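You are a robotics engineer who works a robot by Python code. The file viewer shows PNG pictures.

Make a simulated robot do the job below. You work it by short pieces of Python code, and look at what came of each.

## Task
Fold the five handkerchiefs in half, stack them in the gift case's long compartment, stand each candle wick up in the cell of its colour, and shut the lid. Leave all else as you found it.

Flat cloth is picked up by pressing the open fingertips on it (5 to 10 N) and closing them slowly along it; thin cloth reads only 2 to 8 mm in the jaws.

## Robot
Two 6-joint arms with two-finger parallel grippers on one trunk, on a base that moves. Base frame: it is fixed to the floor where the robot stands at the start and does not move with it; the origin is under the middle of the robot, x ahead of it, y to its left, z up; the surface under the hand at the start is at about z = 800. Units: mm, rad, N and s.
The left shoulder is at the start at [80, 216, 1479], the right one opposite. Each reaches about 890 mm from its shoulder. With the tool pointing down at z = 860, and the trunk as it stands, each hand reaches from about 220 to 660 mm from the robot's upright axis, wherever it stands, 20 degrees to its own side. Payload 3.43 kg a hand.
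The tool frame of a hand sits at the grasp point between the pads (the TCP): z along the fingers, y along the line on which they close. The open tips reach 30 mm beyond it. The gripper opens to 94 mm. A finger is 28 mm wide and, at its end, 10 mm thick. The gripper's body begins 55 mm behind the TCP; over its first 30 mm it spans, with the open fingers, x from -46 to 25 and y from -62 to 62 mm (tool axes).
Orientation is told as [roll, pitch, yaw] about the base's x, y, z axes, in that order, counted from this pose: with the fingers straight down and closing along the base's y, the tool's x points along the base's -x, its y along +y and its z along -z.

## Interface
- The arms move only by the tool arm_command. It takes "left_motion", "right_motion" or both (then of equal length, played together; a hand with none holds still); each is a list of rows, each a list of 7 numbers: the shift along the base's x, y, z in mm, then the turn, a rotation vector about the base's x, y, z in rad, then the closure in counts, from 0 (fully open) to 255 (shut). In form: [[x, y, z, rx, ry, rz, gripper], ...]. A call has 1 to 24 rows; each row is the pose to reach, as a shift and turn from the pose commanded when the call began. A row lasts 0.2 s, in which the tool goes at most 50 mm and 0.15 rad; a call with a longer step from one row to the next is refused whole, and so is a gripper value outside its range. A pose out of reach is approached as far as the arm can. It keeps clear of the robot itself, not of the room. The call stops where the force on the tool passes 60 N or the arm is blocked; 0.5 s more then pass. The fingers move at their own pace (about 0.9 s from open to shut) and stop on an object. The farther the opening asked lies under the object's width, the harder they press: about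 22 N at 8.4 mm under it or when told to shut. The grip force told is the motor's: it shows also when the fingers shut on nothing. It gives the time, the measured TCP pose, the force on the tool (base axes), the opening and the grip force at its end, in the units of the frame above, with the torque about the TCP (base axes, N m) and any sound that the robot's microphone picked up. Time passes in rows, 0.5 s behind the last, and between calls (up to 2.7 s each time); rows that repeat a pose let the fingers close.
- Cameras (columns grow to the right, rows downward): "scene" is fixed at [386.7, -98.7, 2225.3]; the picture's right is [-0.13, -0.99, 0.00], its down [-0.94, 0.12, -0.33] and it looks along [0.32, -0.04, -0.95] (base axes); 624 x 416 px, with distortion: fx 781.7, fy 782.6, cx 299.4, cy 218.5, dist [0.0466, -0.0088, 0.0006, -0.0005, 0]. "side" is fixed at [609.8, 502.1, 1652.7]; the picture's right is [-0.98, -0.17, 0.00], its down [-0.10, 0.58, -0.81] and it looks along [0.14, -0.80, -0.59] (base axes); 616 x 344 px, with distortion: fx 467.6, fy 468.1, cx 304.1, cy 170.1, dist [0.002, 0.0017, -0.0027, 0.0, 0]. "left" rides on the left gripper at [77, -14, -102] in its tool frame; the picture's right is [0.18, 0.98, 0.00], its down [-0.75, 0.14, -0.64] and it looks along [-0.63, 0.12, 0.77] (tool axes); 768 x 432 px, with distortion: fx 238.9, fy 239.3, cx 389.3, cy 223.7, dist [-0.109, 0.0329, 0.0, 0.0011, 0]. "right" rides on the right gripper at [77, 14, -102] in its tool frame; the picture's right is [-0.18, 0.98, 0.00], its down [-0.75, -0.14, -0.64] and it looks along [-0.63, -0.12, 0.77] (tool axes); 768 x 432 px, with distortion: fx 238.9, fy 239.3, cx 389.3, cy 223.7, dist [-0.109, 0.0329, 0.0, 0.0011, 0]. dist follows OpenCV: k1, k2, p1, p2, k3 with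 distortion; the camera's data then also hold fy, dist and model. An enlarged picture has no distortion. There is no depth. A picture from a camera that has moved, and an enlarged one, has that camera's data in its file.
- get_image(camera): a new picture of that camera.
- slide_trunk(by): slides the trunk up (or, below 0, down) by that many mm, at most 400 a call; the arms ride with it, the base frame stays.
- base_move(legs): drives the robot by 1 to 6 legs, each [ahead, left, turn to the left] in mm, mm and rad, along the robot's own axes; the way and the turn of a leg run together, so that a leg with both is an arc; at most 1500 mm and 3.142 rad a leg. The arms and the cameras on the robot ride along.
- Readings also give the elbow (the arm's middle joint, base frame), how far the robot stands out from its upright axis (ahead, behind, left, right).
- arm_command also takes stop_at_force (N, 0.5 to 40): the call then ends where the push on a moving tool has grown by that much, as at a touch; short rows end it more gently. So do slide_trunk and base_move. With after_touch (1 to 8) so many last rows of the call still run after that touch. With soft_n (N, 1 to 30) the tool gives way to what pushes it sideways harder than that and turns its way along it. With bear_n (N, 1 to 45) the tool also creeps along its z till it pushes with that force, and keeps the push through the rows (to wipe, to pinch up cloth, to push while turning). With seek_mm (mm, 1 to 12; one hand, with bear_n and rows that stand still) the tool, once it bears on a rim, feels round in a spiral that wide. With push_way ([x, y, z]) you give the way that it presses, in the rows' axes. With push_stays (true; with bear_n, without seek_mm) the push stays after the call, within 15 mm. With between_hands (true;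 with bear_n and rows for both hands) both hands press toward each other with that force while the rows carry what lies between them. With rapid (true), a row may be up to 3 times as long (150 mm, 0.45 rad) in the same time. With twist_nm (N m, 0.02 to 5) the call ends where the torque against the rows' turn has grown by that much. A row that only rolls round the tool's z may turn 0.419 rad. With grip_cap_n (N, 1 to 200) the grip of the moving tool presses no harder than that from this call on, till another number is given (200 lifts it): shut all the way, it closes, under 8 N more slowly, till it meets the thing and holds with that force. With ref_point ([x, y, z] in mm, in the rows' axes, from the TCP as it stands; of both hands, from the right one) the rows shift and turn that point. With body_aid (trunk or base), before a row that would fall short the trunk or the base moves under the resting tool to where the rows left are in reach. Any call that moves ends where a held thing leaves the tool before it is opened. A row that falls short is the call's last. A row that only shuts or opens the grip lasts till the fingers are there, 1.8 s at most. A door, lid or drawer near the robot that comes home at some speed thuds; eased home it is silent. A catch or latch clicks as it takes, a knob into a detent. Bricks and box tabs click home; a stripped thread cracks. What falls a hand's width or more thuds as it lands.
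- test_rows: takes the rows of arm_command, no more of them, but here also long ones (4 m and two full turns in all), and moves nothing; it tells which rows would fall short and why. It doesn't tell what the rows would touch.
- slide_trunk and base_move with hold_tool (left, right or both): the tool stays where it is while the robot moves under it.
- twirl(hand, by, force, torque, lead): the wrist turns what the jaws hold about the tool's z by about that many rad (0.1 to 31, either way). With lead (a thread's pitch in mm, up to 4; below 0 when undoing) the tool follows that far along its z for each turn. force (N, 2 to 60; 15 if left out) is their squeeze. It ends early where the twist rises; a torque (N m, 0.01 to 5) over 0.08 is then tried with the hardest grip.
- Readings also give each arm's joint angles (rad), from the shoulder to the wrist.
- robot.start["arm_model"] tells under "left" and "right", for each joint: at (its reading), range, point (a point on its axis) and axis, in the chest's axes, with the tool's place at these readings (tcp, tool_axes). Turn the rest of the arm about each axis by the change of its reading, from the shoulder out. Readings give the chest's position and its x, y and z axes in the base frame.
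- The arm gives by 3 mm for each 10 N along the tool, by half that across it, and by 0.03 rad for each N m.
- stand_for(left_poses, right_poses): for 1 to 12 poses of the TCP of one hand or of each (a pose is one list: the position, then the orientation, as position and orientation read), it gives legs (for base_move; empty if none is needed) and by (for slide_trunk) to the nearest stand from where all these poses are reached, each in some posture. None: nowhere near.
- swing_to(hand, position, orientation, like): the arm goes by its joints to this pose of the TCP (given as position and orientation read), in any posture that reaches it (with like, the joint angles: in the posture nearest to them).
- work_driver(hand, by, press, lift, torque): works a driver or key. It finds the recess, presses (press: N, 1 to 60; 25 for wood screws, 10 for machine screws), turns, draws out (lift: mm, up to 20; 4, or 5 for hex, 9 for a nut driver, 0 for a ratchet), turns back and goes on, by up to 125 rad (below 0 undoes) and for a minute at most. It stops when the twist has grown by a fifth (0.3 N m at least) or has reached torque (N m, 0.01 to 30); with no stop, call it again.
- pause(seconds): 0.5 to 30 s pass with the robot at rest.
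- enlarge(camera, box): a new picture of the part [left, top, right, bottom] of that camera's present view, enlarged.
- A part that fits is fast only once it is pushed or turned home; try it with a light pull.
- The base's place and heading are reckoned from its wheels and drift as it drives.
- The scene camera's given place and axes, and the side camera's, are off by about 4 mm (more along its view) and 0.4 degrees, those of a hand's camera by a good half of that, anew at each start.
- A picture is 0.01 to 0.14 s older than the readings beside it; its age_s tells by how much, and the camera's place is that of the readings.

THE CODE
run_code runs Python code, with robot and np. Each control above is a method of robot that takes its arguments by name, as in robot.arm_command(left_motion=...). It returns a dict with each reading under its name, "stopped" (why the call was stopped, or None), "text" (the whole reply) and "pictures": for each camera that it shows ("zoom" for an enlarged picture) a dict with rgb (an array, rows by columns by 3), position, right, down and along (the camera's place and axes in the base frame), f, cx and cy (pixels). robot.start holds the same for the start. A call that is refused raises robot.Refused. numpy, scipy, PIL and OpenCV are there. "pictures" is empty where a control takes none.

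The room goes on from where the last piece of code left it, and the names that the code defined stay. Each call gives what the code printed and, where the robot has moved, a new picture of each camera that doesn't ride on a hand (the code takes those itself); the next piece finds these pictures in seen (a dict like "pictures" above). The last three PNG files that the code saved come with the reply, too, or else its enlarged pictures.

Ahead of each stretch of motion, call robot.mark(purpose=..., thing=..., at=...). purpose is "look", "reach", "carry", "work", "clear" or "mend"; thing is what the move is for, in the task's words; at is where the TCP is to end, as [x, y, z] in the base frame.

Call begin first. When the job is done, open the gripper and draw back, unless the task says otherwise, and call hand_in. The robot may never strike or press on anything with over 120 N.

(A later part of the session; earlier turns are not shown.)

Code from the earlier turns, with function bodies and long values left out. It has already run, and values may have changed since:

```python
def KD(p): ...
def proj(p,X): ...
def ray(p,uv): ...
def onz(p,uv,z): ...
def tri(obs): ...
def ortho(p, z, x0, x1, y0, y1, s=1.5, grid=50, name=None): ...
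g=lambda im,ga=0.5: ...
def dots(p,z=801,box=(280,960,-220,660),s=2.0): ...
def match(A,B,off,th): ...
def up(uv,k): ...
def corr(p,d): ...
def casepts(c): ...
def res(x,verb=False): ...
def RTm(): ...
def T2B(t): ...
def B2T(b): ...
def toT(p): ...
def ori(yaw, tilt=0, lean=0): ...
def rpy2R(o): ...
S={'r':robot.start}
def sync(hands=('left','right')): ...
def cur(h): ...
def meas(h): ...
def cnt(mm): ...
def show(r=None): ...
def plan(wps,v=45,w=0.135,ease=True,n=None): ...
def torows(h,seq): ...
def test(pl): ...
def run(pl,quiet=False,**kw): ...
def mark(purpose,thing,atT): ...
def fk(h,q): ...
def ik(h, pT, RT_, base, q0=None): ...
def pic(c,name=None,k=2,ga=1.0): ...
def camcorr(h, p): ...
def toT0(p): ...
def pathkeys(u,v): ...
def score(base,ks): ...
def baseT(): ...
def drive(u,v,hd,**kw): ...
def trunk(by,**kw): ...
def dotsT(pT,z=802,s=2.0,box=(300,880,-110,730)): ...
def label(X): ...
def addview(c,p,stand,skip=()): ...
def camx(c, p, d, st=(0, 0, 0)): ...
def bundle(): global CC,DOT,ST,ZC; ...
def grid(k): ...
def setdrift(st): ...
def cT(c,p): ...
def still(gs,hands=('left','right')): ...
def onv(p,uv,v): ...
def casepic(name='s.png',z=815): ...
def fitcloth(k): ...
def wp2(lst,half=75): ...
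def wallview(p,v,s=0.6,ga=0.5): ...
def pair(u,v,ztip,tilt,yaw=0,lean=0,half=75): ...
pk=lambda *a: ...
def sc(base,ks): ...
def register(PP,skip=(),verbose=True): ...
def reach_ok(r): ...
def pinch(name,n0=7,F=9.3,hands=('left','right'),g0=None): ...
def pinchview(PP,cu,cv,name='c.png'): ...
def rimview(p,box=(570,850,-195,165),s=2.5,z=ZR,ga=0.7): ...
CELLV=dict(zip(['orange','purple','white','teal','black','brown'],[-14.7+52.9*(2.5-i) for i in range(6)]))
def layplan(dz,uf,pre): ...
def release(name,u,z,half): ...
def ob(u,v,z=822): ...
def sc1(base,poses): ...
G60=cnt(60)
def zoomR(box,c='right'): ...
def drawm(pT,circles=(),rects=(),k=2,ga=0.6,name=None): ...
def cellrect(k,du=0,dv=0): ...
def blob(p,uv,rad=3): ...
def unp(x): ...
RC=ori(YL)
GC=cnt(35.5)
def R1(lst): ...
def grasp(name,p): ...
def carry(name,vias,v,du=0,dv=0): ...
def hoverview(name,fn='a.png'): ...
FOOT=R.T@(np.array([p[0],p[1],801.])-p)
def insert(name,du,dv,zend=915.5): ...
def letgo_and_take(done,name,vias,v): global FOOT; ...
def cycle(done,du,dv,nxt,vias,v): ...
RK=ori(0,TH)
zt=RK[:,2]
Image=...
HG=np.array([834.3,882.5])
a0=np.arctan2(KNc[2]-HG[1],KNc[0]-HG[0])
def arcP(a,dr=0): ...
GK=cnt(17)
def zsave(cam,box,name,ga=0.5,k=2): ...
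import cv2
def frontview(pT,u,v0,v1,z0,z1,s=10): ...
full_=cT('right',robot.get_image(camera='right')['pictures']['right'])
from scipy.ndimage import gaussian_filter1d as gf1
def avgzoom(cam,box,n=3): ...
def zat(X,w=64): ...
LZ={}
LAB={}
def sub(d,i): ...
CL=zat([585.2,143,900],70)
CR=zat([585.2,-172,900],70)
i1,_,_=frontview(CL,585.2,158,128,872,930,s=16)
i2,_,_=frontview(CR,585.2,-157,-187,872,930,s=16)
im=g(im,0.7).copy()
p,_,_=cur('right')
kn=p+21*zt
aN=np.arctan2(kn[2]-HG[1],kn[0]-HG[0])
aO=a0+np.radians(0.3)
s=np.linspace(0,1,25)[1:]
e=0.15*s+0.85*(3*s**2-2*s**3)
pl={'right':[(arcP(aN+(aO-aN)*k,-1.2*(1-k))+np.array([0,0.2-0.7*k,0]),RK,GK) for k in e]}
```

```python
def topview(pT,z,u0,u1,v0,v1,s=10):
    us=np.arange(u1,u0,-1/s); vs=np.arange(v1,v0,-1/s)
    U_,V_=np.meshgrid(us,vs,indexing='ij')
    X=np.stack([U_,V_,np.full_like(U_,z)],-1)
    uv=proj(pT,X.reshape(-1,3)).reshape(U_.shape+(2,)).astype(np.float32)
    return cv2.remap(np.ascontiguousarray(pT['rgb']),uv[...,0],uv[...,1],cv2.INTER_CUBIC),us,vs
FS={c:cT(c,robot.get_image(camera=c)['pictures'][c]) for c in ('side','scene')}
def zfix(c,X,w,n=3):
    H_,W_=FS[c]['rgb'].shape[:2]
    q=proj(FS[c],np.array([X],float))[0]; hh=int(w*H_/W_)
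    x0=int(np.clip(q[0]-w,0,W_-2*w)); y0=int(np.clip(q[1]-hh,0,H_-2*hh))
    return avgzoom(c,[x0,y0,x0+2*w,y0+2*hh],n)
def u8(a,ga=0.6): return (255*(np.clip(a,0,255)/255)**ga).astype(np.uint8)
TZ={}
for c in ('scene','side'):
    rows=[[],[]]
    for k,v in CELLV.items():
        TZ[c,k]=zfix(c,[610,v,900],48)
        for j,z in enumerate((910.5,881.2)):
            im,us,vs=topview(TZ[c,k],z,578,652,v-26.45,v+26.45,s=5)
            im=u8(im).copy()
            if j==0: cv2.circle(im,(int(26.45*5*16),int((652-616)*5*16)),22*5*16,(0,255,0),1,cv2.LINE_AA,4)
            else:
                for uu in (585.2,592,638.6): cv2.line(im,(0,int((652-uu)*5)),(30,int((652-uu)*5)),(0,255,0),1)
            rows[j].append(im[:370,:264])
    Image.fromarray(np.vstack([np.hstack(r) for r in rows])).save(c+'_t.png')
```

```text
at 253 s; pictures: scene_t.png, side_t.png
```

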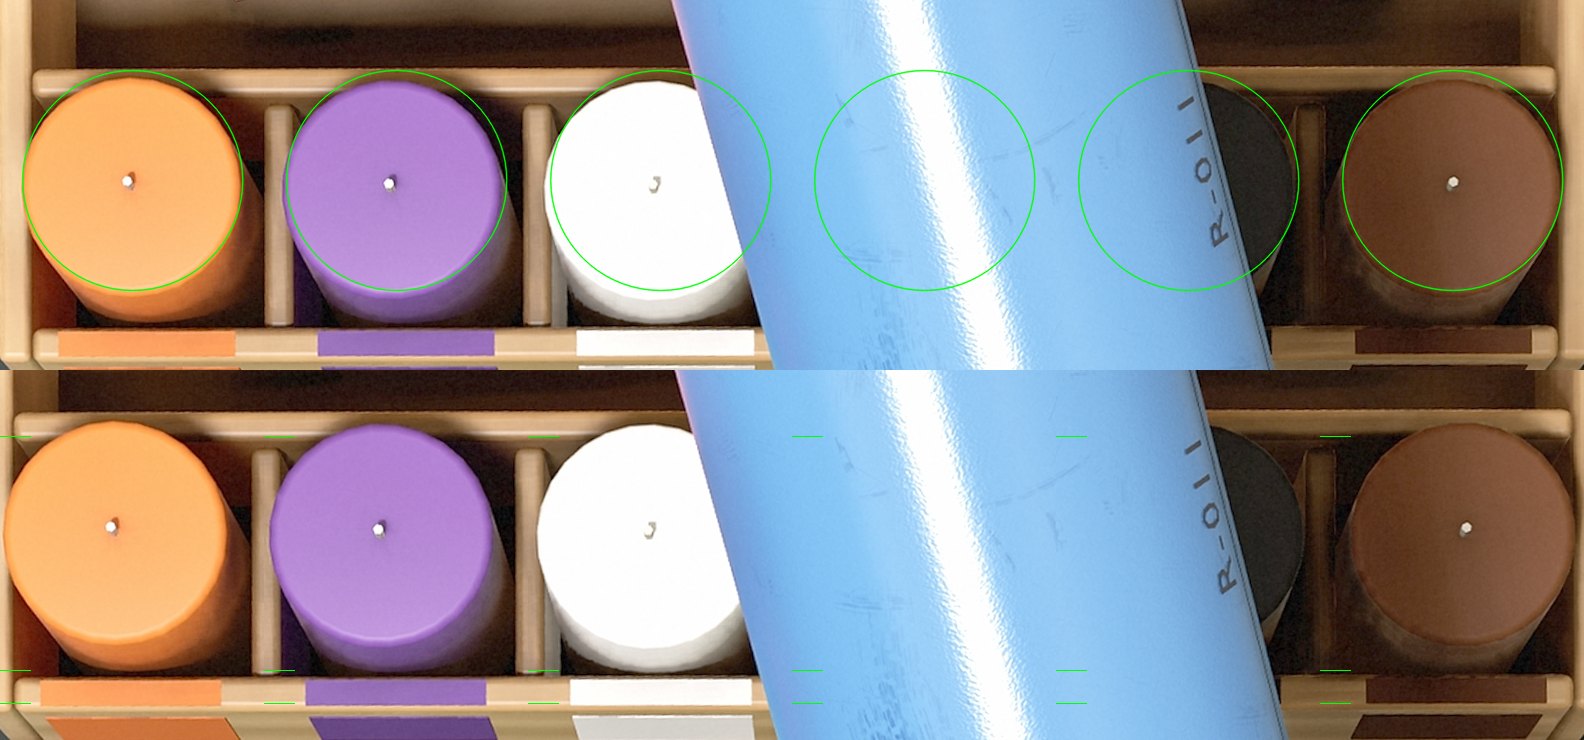

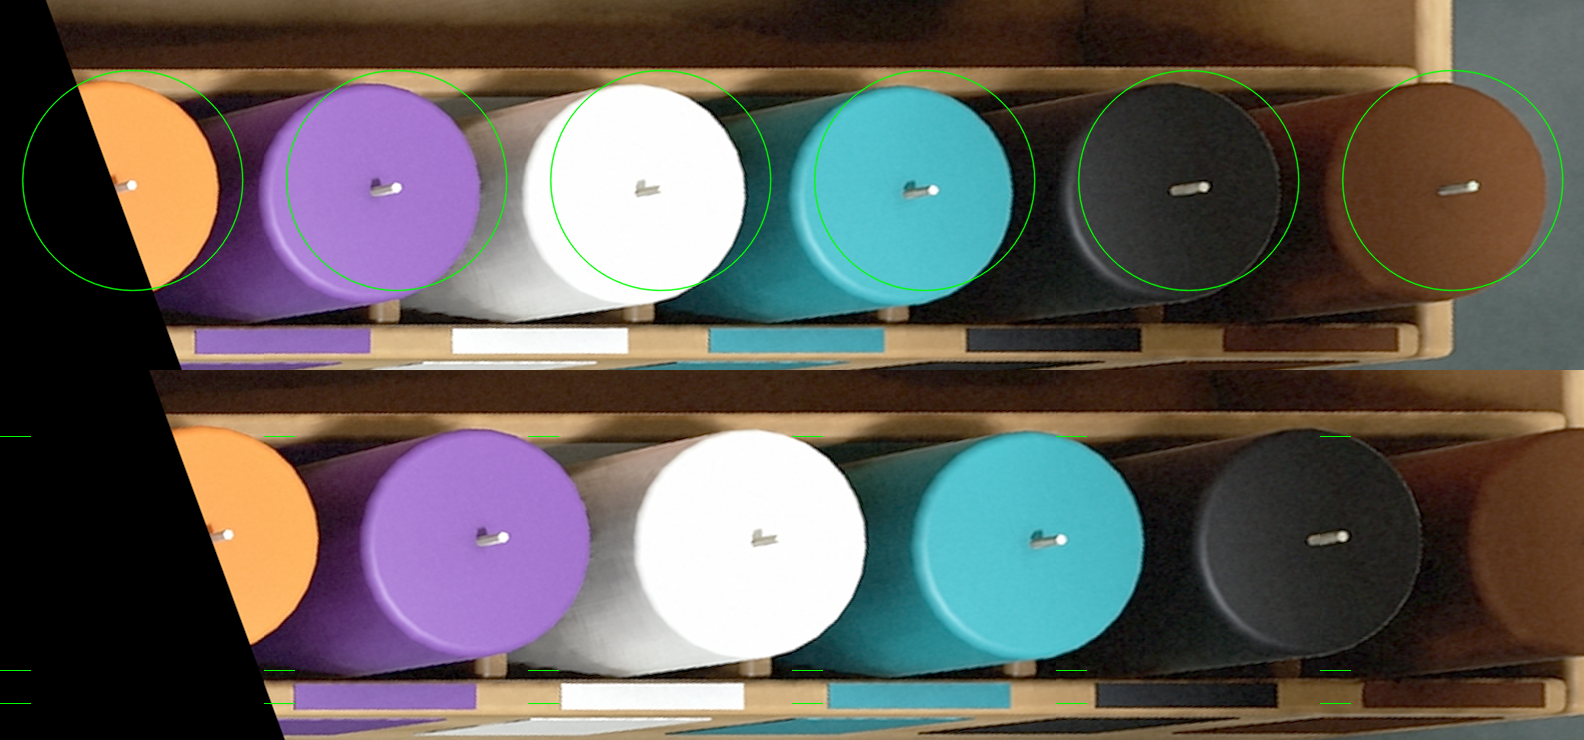

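```python
from scipy.spatial.transform import Rotation as Rot, Slerp
def rot_v(th): return Rot.from_rotvec([0,th,0]).as_matrix()
RCt=rot_v(-0.024)@RC      # fingers (and a held candle's foot) point slightly toward the back
print(RCt[:,2])
CV={'orange':117.6,'purple':65.5,'white':12.8,'teal':-40.4,'black':-93.7,'brown':-146.6}
ZC_=919.5; UC=616.0
p,_,_=cur('right')
mark('mend','lid',p)
run(plan({'right':[(p,RK,cnt(38))]},n=1),quiet=True)
print('open',S['r']['right_opening'])
sl=Slerp([0,1],Rot.from_matrix([RK,RC]))
wps=[(p-35*zt+np.array([0,0,4]),RK,cnt(45)),
     (np.array([765,5,1185.]),sl(0.12).as_matrix(),G60),
     (np.array([680,75,1100.]),sl(0.6).as_matrix(),G60),
     (np.array([620,115,990.]),sl(0.98).as_matrix(),G60),
     (np.array([UC,CV['orange'],958.]),RC,G60),
     (np.array([UC,CV['orange'],ZC_]),RC,G60)]
pl=plan({'right':wps},v=[20,35,45,45,25,14])
print(len(pl['right']))
for q in pl['right']: print(np.round(q[0],1),np.round(q[1][:,2],2))
if S['r']['right_opening']>33 and len(pl['right'])<=24 and reach_ok(test(pl)):
    mark('mend','orange candle',wps[-1][0])
    run(pl)
    pr=pic('right','r.png',ga=0.7)
```

```text
[ 0.024  0.    -1.   ]
open 37.7
23
[ 840.   -16.7 1170.6] [ 0.87 -0.   -0.5 ]
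[ 825.2  -16.7 1181.5] [ 0.87 -0.   -0.5 ]
[ 804.4  -14.4 1184.4] [ 0.86 -0.01 -0.51]
[ 774.2   -0.3 1184.9] [ 0.82 -0.07 -0.56]
[ 755.    11.4 1184.1] [ 0.78 -0.11 -0.61]
[ 740.4   21.8 1178.7] [ 0.74 -0.15 -0.66]
[ 728.    32.  1169.3] [ 0.68 -0.18 -0.71]
[ 717.2   41.8 1157. ] [ 0.63 -0.2  -0.75]
[ 707.3   51.2 1142.6] [ 0.57 -0.21 -0.79]
[ 697.8   60.2 1127.2] [ 0.5  -0.22 -0.84]
[ 688.    68.7 1111.5] [ 0.44 -0.22 -0.87]
[ 677.5   76.8 1096.6] [ 0.37 -0.21 -0.91]
[ 665.6   85.1 1080.6] [ 0.29 -0.19 -0.94]
[ 653.2   93.5 1062.6] [ 0.21 -0.15 -0.96]
[ 641.3  101.3 1043.3] [ 0.14 -0.11 -0.98]
[ 630.9  108.  1023.1] [ 0.07 -0.07 -1.  ]
[ 623.1  113.  1002.5] [ 0.03 -0.03 -1.  ]
[618.5 116.  981.3] [ 0.01 -0.01 -1.  ]
[616.  117.6 959.3] [ 0. -0. -1.]
[616.  117.6 943.6] [ 0.  0. -1.]
[616.  117.6 930.2] [ 0.  0. -1.]
[616.  117.6 922.3] [ 0.  0. -1.]
[616.  117.6 919.5] [ 0.  0. -1.]
23 rows: every row is in reach
t 259.1 stopped None base [77.3, 34.1, -0.178] chest z 1491.0
  left T [454.5 362.5 970.2] z [ 0.203 -0.002 -0.979] y [-0.979  0.011 -0.203] F [-1.1  0.2 -0.7] M [ 0.04 -0.44 -0.1 ] open 36.1 gf 0.1 q [0.353, -0.222, 0.0, 2.04, 0.072, -1.627, 1.227]
  right T [615.2 116.3 920.4] z [-0.002  0.007 -1.   ] y [ 1.    -0.004 -0.002] F [ 0.9  1.  -1.2] M [-0.17  0.17  0.13] open 61.1 gf 0.0 q [-0.545, 0.585, 0.0, 0.84, 0.007, -1.421, 2.11]
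at 259 s; pictures: scene, side, r.png
```

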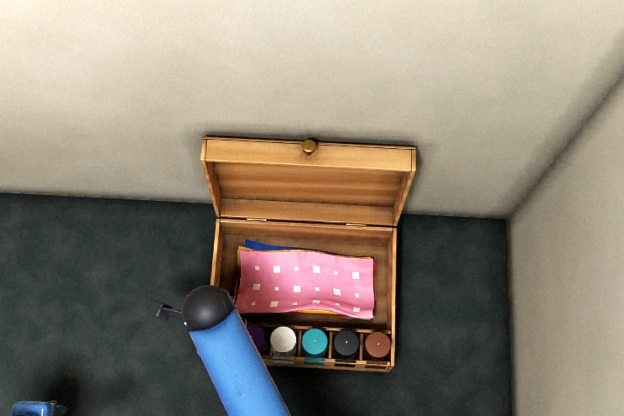

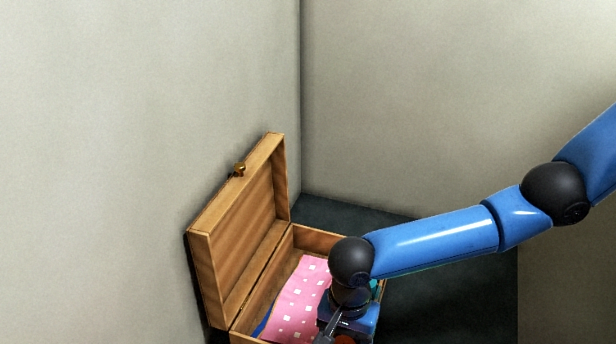

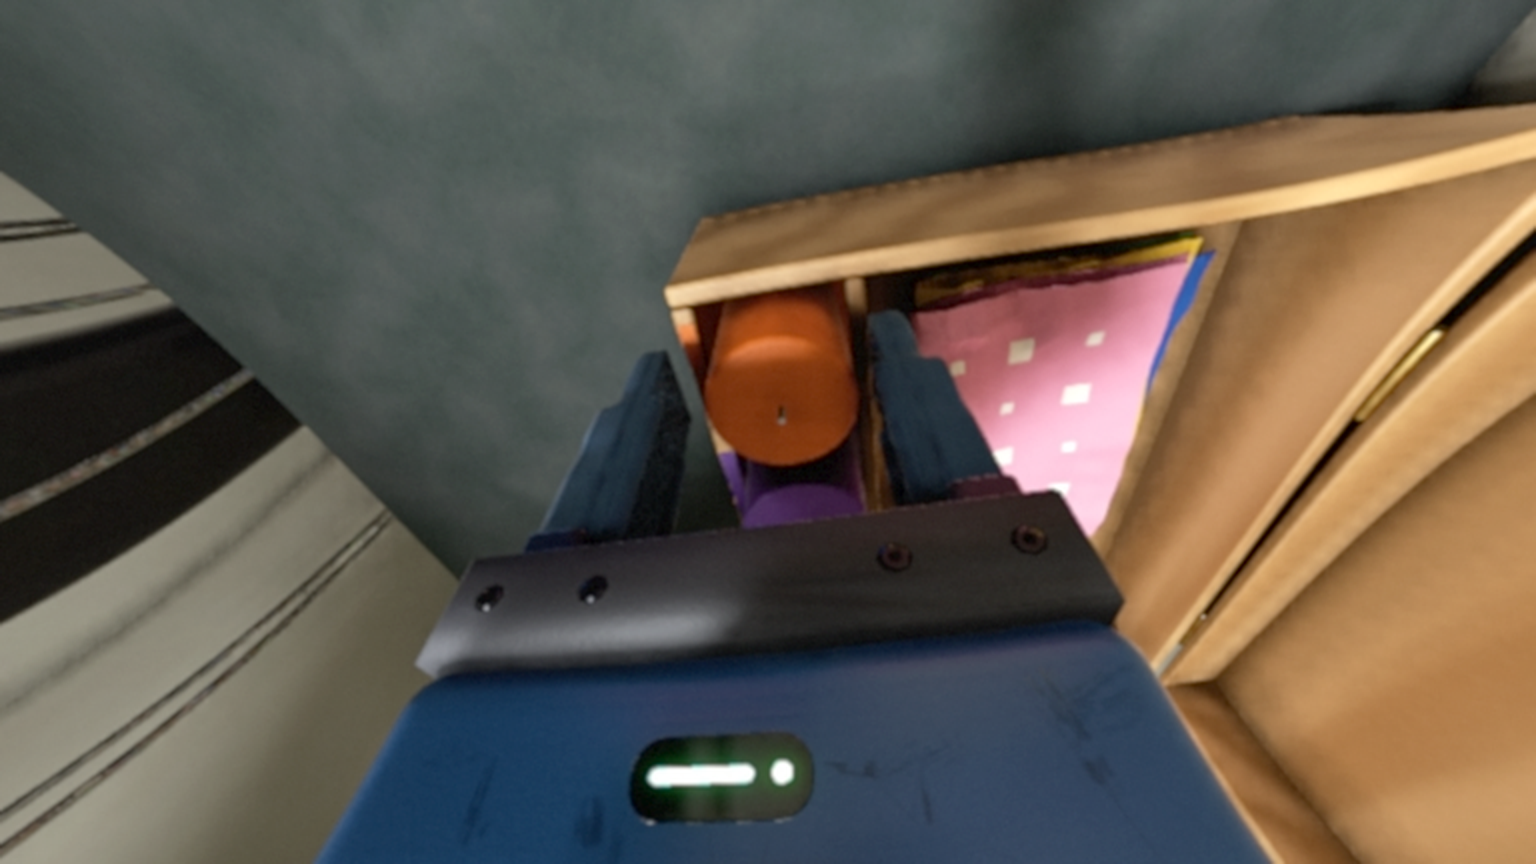

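```python
def handcheck(k,name='a.png'):
    Z=avgzoom('right',[325,130,455,240],2)
    p,Rm=meas('right')[:2]
    out=[]
    for z in (910.5,881.2):
        im,us,vs=topview(Z,z,575,660,CV[k]-35,CV[k]+35,s=10)
        im=u8(im,0.7).copy()
        for uu in range(580,660,5):
            y=int((660-uu)*10); cv2.line(im,(0,y),(25,y),(0,255,0),1); cv2.putText(im,str(uu),(28,y+4),0,0.45,(0,255,0))
        if z>900: cv2.circle(im,(int((CV[k]+35-p[1])*160),int((660-p[0])*160)),22*160,(0,255,0),1,cv2.LINE_AA,4)
        out.append(im[:850,:700])
    Image.fromarray(np.hstack(out)).save(name)
    return Z
HZ=handcheck('orange')
print(meas('right')[0],HZ['position'])
# reference: where a held candle's top sat in this camera (ZH6, orange in the jaws) is not in view; use FOOT
print(FOOT)
```

```text
[615.21  116.323 920.4  ] [ 631.035  194.33  1022.707]
[ -0.436  -0.218 109.099]
at 259 s; pictures: a.png
```

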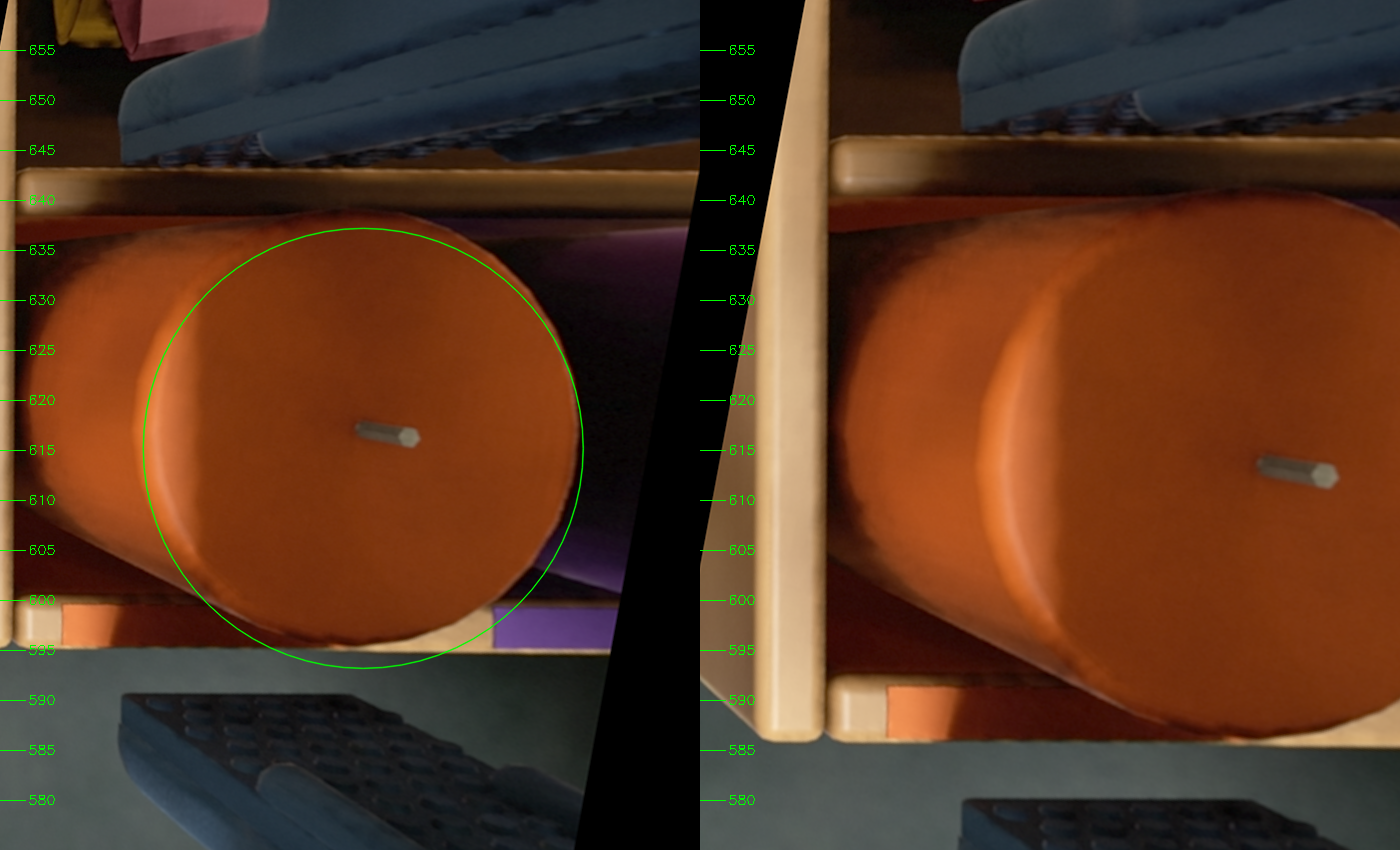

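```python
def setback(k,nxt,ug,ut,un,zc=919.5):
    v=cur('right')[0][1]
    A=lambda u,z,vv=v: np.array([u,vv,z])
    rows=[]
    if abs(cur('right')[0][0]-ug)>0.3: rows.append((A(ug,zc),RC,cnt(54)))
    rows+=[(A(ug,zc),RC,GC),
          (A((ug+ut)/2,zc+1.6),rot_v(-0.010)@RC,GC),
          (A(ut,zc+1.6),RCt,GC),
          (A(ut,zc-0.2),RCt,GC),
          (A(ut,zc-0.2),RCt,G60)]
    if nxt:
        for f in (0.2,0.55,0.87,1.0):
            rows.append((A(ut+(un-ut)*f,zc,v+(CV[nxt]-v)*f),rot_v(-0.024*(1-f))@RC,G60))
    pl={'right':rows}
    if reach_ok(test(pl)):
        mark('mend',k+' candle',A(ut,zc))
        run(pl)
setback('orange','purple',618.3,619.0,617.8)
def handcheck2(kprev,k,name='a.png'):
    Z=avgzoom('right',[300,10,470,235],2) if False else None
    p,Rm=meas('right')[:2]; out=[]
    FH=cT('right',robot.get_image(camera='right')['pictures']['right'])
    res_={}
    for kk in (kprev,k):
        if kk is None: continue
        q=proj(FH,np.array([[616,CV[kk],900.]]))[0]; w=100;hh=56
        x0=int(np.clip(q[0]-w,0,768-2*w)); y0=int(np.clip(q[1]-hh,0,432-2*hh))
        Z=avgzoom('right',[x0,y0,x0+2*w,y0+2*hh],2); res_[kk]=Z
        for z in (910.5,881.2):
            im,us,vs=topview(Z,z,575,660,CV[kk]-19,CV[kk]+19,s=10)
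            im=u8(im,0.55).copy()
            for uu in range(580,660,5):
                y=int((660-uu)*10); cv2.line(im,(0,y),(25,y),(0,255,0),1); cv2.putText(im,str(uu),(28,y+4),0,0.45,(0,255,0))
            out.append(im[:850,:380])
    Image.fromarray(np.hstack(out)).save(name)
    return res_
HZ=handcheck2('orange','purple')
```

```text
10 rows: every row is in reach
t 262.2 stopped None base [77.3, 34.1, -0.178] chest z 1491.0
  left T [454.6 362.6 970.2] z [ 0.203 -0.002 -0.979] y [-0.979  0.011 -0.203] F [-1.5  0.  -0.7] M [ 0.05 -0.48 -0.14] open 36.1 gf 0.1 q [0.353, -0.222, 0.0, 2.04, 0.072, -1.627, 1.227]
  right T [617.3  64.1 920.3] z [-0.003  0.009 -1.   ] y [ 1.    -0.004 -0.003] F [-1.1  0.6  0.7] M [-0.14 -0.15  0.13] open 60.3 gf 0.0 q [-0.454, 0.489, 0.0, 1.0, 0.009, -1.487, 2.021]
at 262 s; pictures: scene, side, a.png
```

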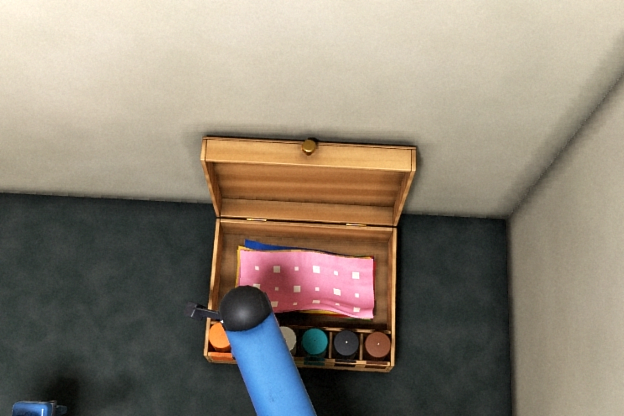

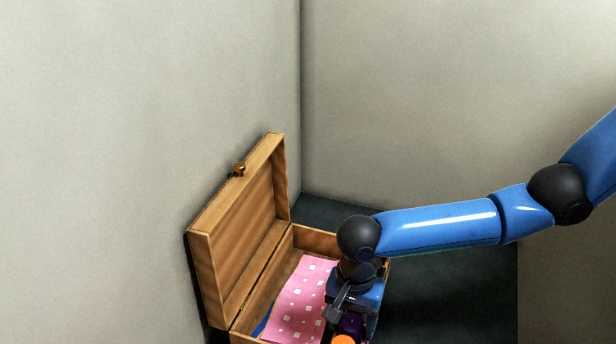

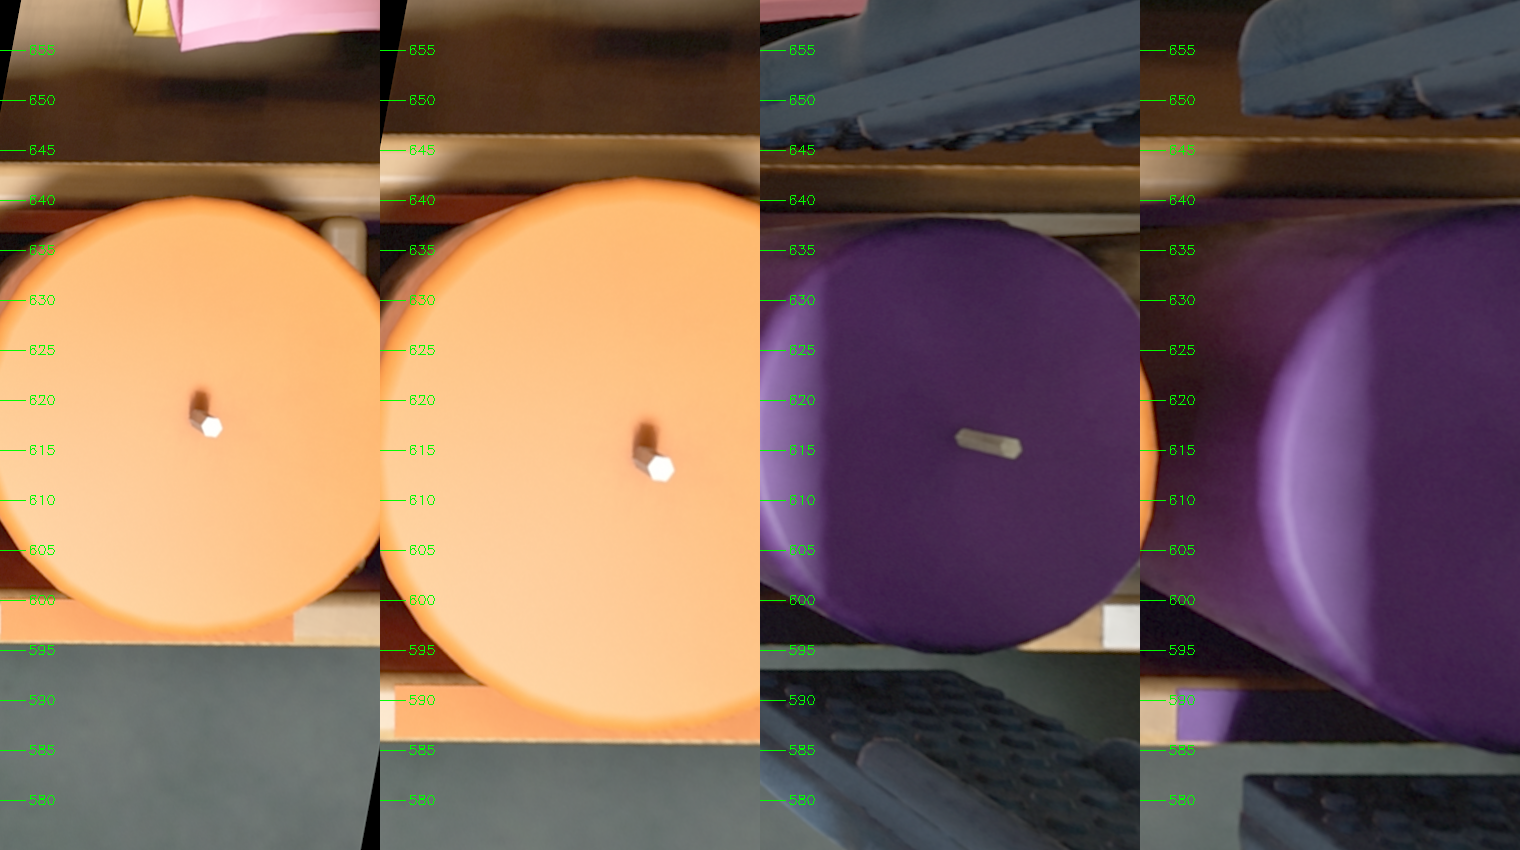

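```python
setback('purple','white',617.8,618.8,617.3)
HZ1=handcheck2('purple','white','a.png')
setback('white','teal',617.3,618.6,617.0)
HZ2=handcheck2('white','teal','b.png')
```

```text
9 rows: every row is in reach
t 265.3 stopped None base [77.3, 34.1, -0.178] chest z 1491.0
  left T [454.7 362.6 970.1] z [ 0.203 -0.002 -0.979] y [-0.979  0.011 -0.203] F [-1.5 -0.3 -0.7] M [ 0.09 -0.49 -0.14] open 36.1 gf 0.1 q [0.353, -0.222, 0.0, 2.04, 0.072, -1.627, 1.227]
  right T [616.5  11.4 920.4] z [ 0.     0.011 -1.   ] y [ 1.    -0.004 -0.   ] F [ 0.6 -0.6 -1.5] M [0.03 0.16 0.13] open 60.3 gf 0.1 q [-0.36, 0.41, 0.0, 1.126, 0.009, -1.534, 1.925]
9 rows: every row is in reach
t 268.5 stopped None base [77.3, 34.1, -0.178] chest z 1491.0
  left T [454.5 362.5 970.2] z [ 0.203 -0.002 -0.979] y [-0.979  0.011 -0.203] F [-1.2  0.1 -0.6] M [ 0.09 -0.4  -0.16] open 36.1 gf 0.0 q [0.353, -0.222, 0.0, 2.04, 0.072, -1.627, 1.227]
  right T [616.4 -42.3 920.8] z [-0.003  0.005 -1.   ] y [ 1.    -0.004 -0.003] F [ 0.4  2.6 -0.8] M [-0.55  0.1   0.08] open 60.3 gf 0.2 q [-0.255, 0.361, 0.0, 1.204, 0.005, -1.567, 1.822]
at 269 s; pictures: scene, side, a.png, b.png
```

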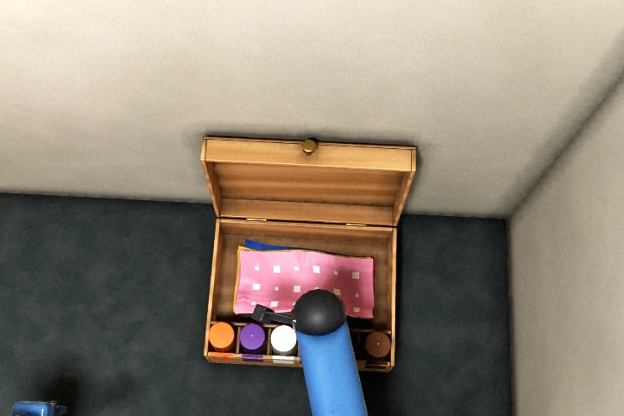

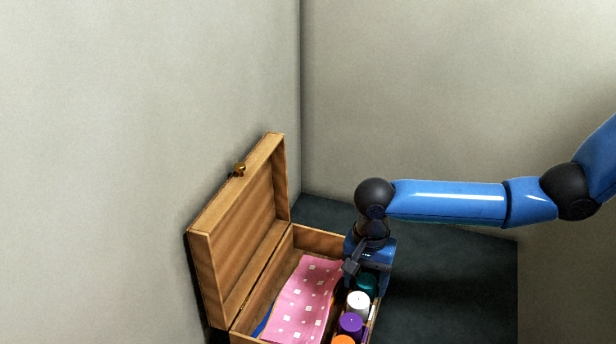

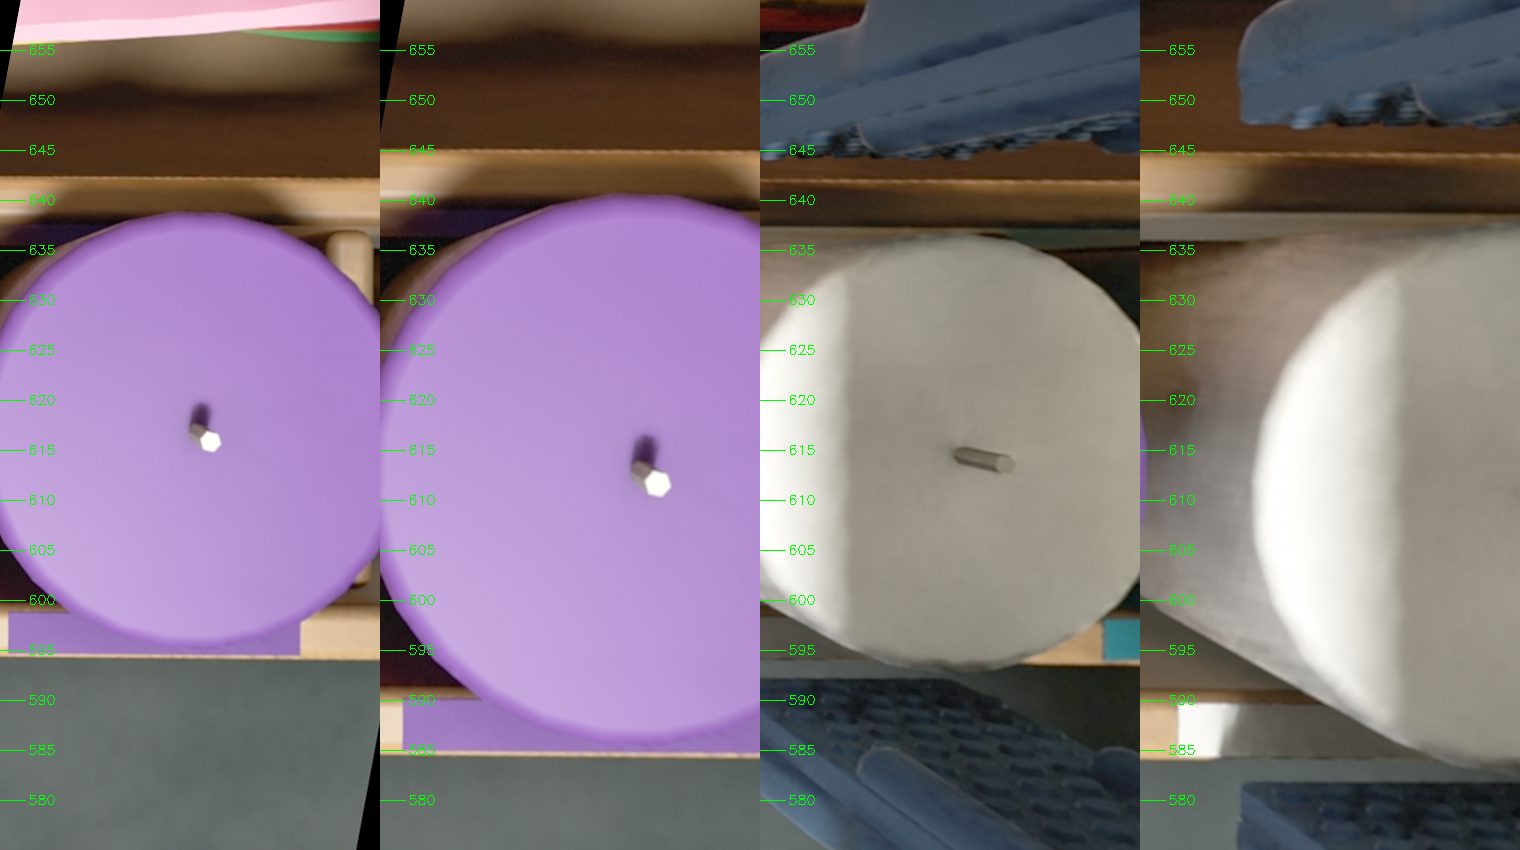

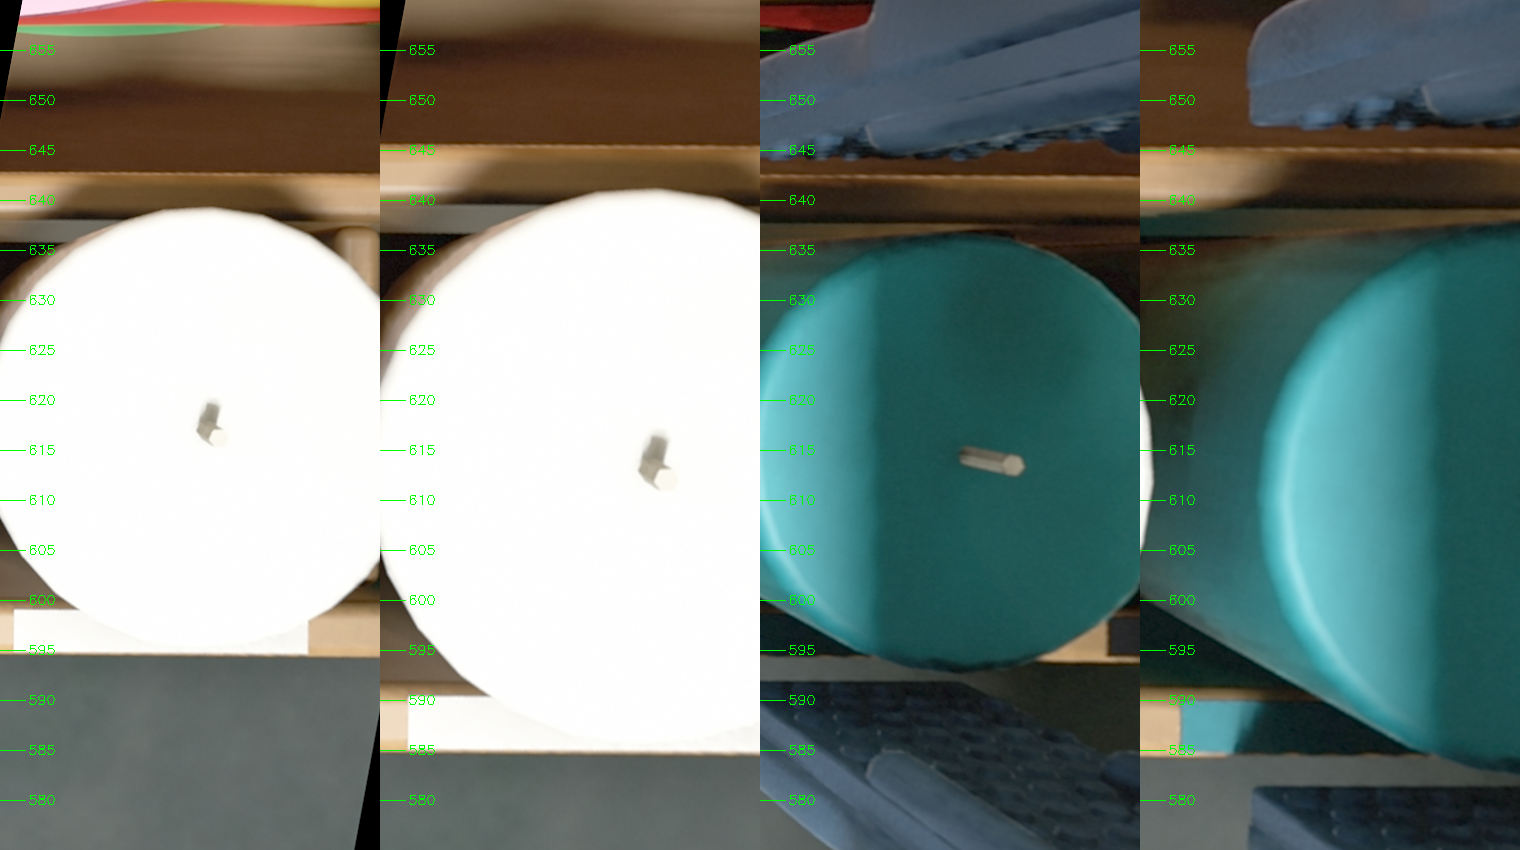

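```python
setback('teal','black',617.0,618.1,616.7)
HZ1=handcheck2('teal','black','a.png')
setback('black','brown',616.7,617.9,616.5)
HZ2=handcheck2('black','brown','b.png')
```

```text
9 rows: every row is in reach
t 271.6 stopped None base [77.3, 34.1, -0.178] chest z 1491.0
  left T [454.5 362.5 970.2] z [ 0.203 -0.002 -0.979] y [-0.979  0.011 -0.203] F [-1.8 -0.2 -0.4] M [ 0.13 -0.5  -0.15] open 36.1 gf 0.1 q [0.353, -0.222, 0.0, 2.04, 0.072, -1.627, 1.227]
  right T [615.5 -95.4 920.3] z [ 0.     0.007 -1.   ] y [ 1.    -0.004  0.   ] F [-1.   1.7 -0.9] M [-0.33 -0.06  0.08] open 60.3 gf 0.1 q [-0.145, 0.321, 0.0, 1.26, 0.007, -1.58, 1.71]
9 rows: every row is in reach
t 274.8 stopped None base [77.3, 34.1, -0.178] chest z 1491.0
  left T [454.5 362.5 970.2] z [ 0.203 -0.002 -0.979] y [-0.979  0.011 -0.203] F [-1.3  0.5 -0.1] M [ 0.08 -0.44 -0.21] open 36.1 gf 0.0 q [0.353, -0.222, 0.0, 2.04, 0.072, -1.627, 1.227]
  right T [ 616.2 -148.6  920.9] z [-0.002  0.01  -1.   ] y [ 1.    -0.003 -0.002] F [-1.4  1.5 -1.3] M [-0.08  0.04  0.09] open 60.1 gf 0.0 q [-0.03, 0.312, 0.0, 1.276, 0.01, -1.59, 1.595]
at 275 s; pictures: scene, side, a.png, b.png
```

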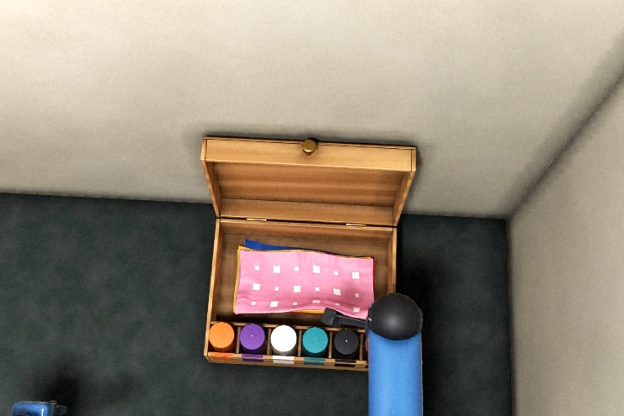

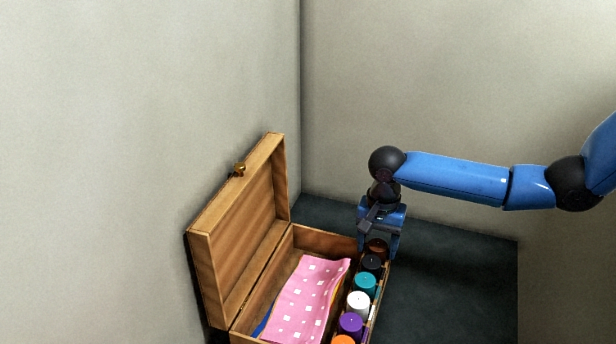

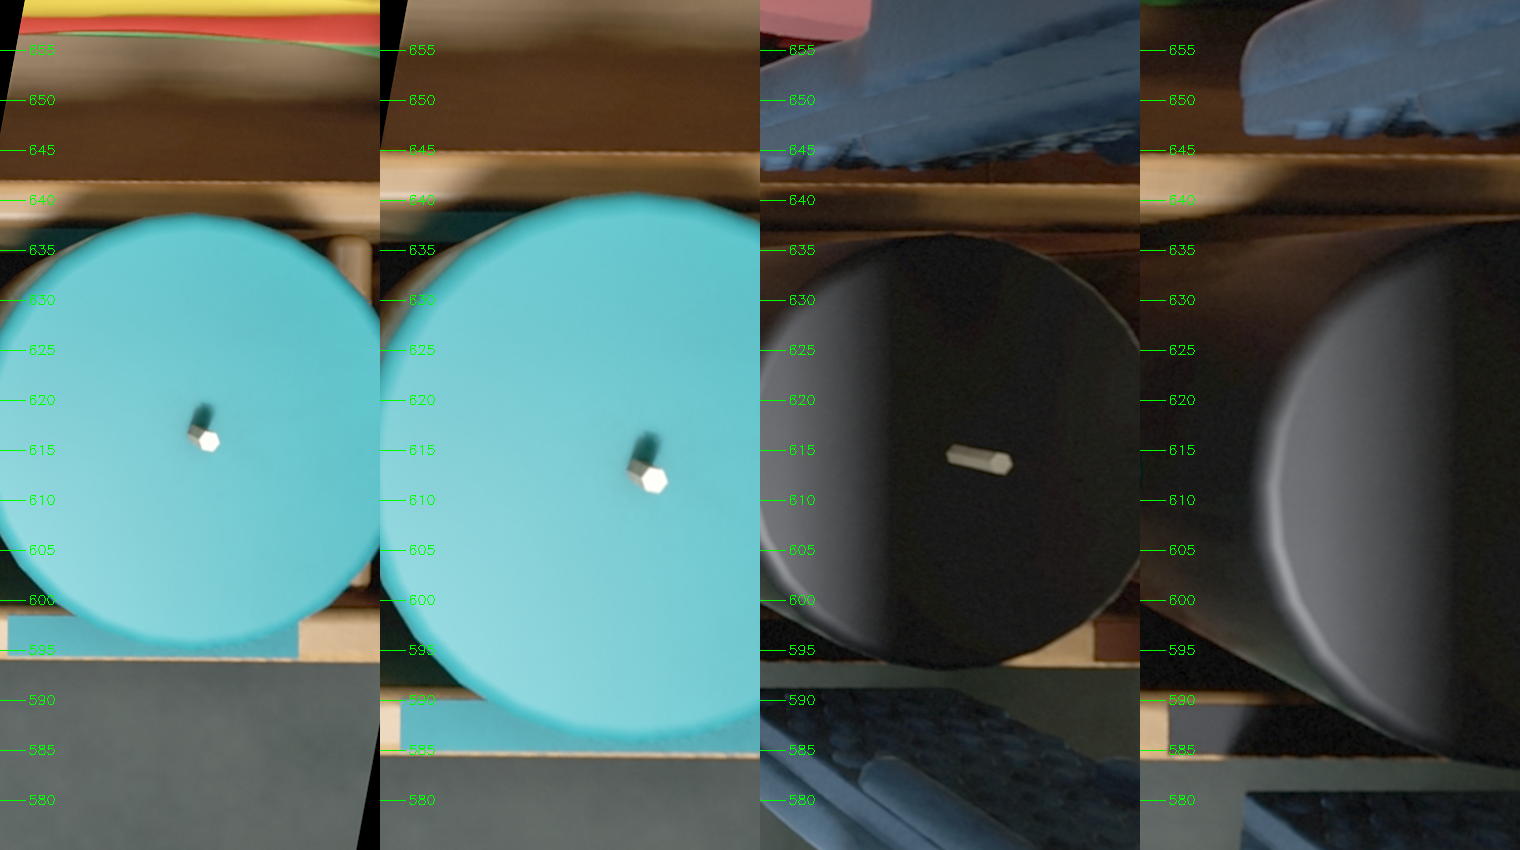

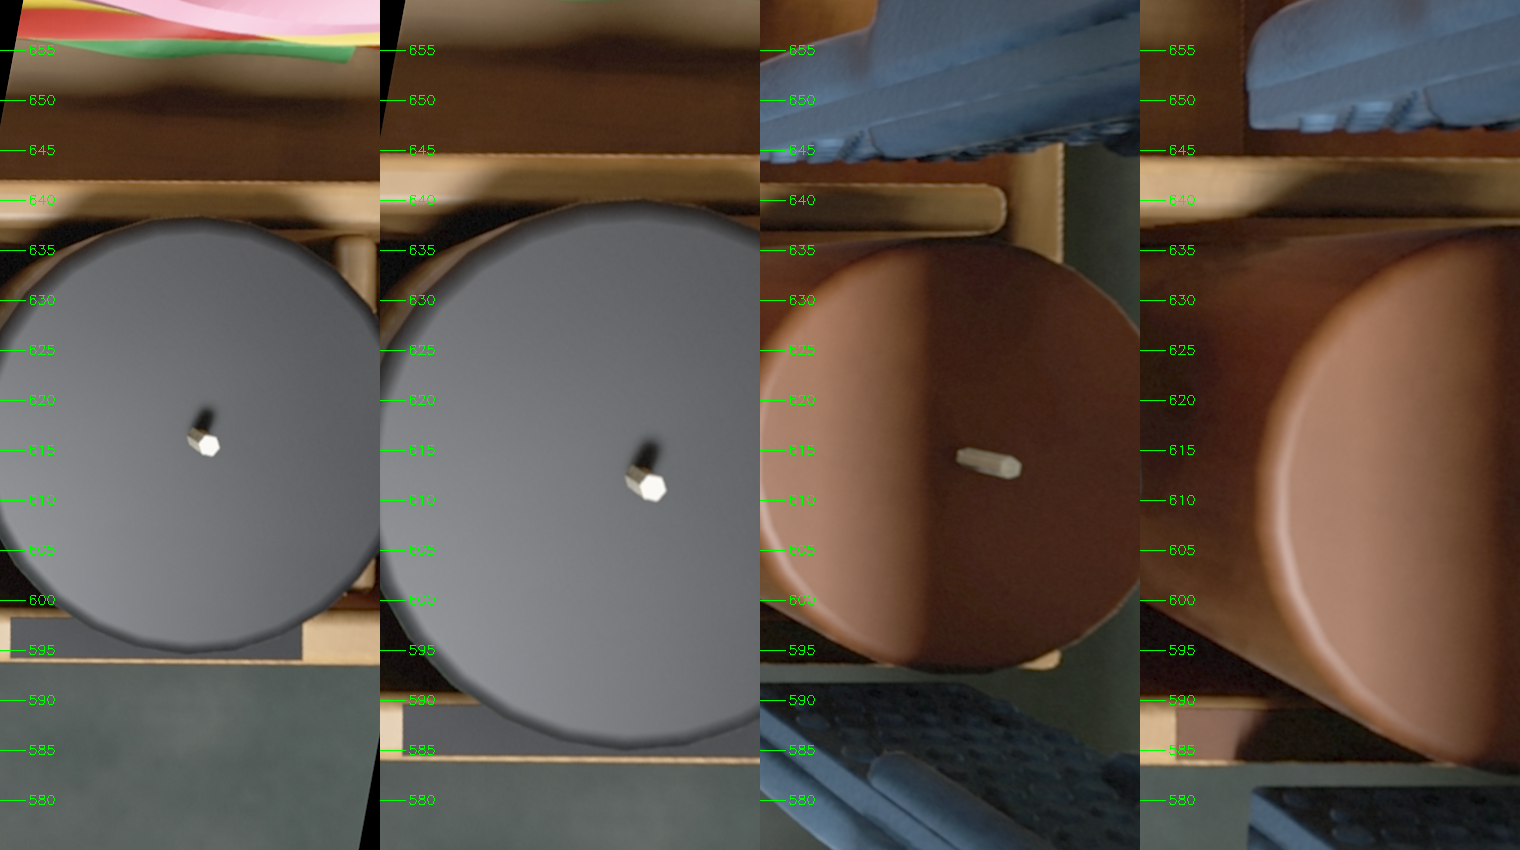

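```python
setback('brown',None,616.5,617.6,None)
print('open',S['r']['right_opening'])
p,Rn,_=cur('right')
sl=Slerp([0,1],Rot.from_matrix([RC,RK]))
PG_=np.array([847.0,-16.6,1162.3])
wps=[(np.array([617,p[1],958.]),RC,G60),
     (np.array([624,-140,1000.]),sl(0.06).as_matrix(),G60),
     (np.array([680,-85,1105.]),sl(0.5).as_matrix(),cnt(52)),
     (np.array([760,-28,1185.]),sl(0.92).as_matrix(),cnt(46)),
     (PG_-40*zt,RK,cnt(42))]
pl=plan({'right':wps},v=[20,35,45,45,25])
print(len(pl['right']))
for q in pl['right']: print(np.round(q[0],1),np.round(q[1][:,2],2))
if S['r']['right_opening']>55 and len(pl['right'])<=24 and reach_ok(test(pl)):
    mark('reach','lid',wps[-1][0])
    run(pl)
    pr=pic('right','r.png',ga=0.7)
    FS={c:cT(c,robot.get_image(camera=c)['pictures'][c]) for c in ('side','scene')}
    rows=[[],[]]
    for j,c in enumerate(('scene','side')):
        for k,v in CELLV.items():
            Zq=zfix(c,[610,v,900],48)
            im,us,vs=topview(Zq,910.5,578,652,v-26.45,v+26.45,s=5)
            im=u8(im).copy()
            cv2.circle(im,(int(26.45*5*16),int((652-616)*5*16)),22*5*16,(0,255,0),1,cv2.LINE_AA,4)
            rows[j].append(im[:370,:264])
    Image.fromarray(np.vstack([np.hstack(r) for r in rows])).save('t.png')
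```

```text
5 rows: every row is in reach
t 277.0 stopped None base [77.4, 34.1, -0.178] chest z 1491.0
  left T [454.3 362.4 970.3] z [ 0.203 -0.002 -0.979] y [-0.979  0.011 -0.203] F [-1.3  0.3  0. ] M [ 0.14 -0.41 -0.19] open 36.1 gf 0.0 q [0.353, -0.222, 0.0, 2.04, 0.072, -1.627, 1.227]
  right T [ 617.2 -148.2  920.5] z [ 0.017  0.002 -1.   ] y [ 1.    -0.003  0.017] F [-1.2  0.7 -1.5] M [-0.12 -0.06  0.19] open 60.3 gf 0.0 q [-0.035, 0.304, 0.0, 1.286, 0.002, -1.573, 1.599]
open 60.3
19
[ 617.2 -146.6  926.8] [ 0.01 -0.   -1.  ]
[ 617.  -146.6  946.6] [ 0.  0. -1.]
[ 618.7 -145.   974.6] [ 0.01 -0.01 -1.  ]
[ 625.5 -138.6 1005.4] [ 0.06 -0.06 -1.  ]
[ 632.7 -131.4 1026.7] [ 0.12 -0.1  -0.99]
[ 640.7 -123.  1045. ] [ 0.18 -0.14 -0.97]
[ 649.6 -113.8 1061.2] [ 0.26 -0.17 -0.95]
[ 659.2 -104.2 1076.1] [ 0.34 -0.2  -0.92]
[ 669.4  -94.5 1090.4] [ 0.41 -0.21 -0.88]
[ 680.  -85. 1105.] [ 0.49 -0.22 -0.84]
[ 691.   -75.3 1121.3] [ 0.56 -0.21 -0.8 ]
[ 702.6  -64.8 1139.2] [ 0.63 -0.2  -0.75]
[ 715.1  -54.1 1156.5] [ 0.7  -0.17 -0.69]
[ 728.8  -44.  1171.2] [ 0.76 -0.13 -0.64]
[ 744.   -35.  1181.4] [ 0.8  -0.1  -0.59]
[ 760.9  -27.7 1185. ] [ 0.83 -0.06 -0.55]
[ 782.   -22.  1184.7] [ 0.85 -0.03 -0.52]
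[ 801.9  -18.2 1183.4] [ 0.86 -0.01 -0.51]
[ 812.3  -16.6 1182.2] [ 0.87 -0.   -0.5 ]
19 rows: every row is in reach
t 281.2 stopped None base [77.3, 34.1, -0.178] chest z 1491.0
  left T [454.8 362.5 970.1] z [ 0.203 -0.002 -0.979] y [-0.979  0.011 -0.203] F [-1.   0.5 -0.3] M [ 0.1  -0.39 -0.21] open 36.1 gf 0.0 q [0.353, -0.222, 0.0, 2.04, 0.07, -1.627, 1.227]
  right T [ 812.4  -18.  1183. ] z [ 0.863 -0.005 -0.504] y [0.009 1.    0.005] F [-1.  -1.6 -1.1] M [ 0.05 -0.14  0.3 ] open 42.6 gf 0.0 q [-0.298, 0.48, 0.0, 1.525, -0.302, -1.002, 0.323]
at 281 s; pictures: scene, side, r.png, t.png
```

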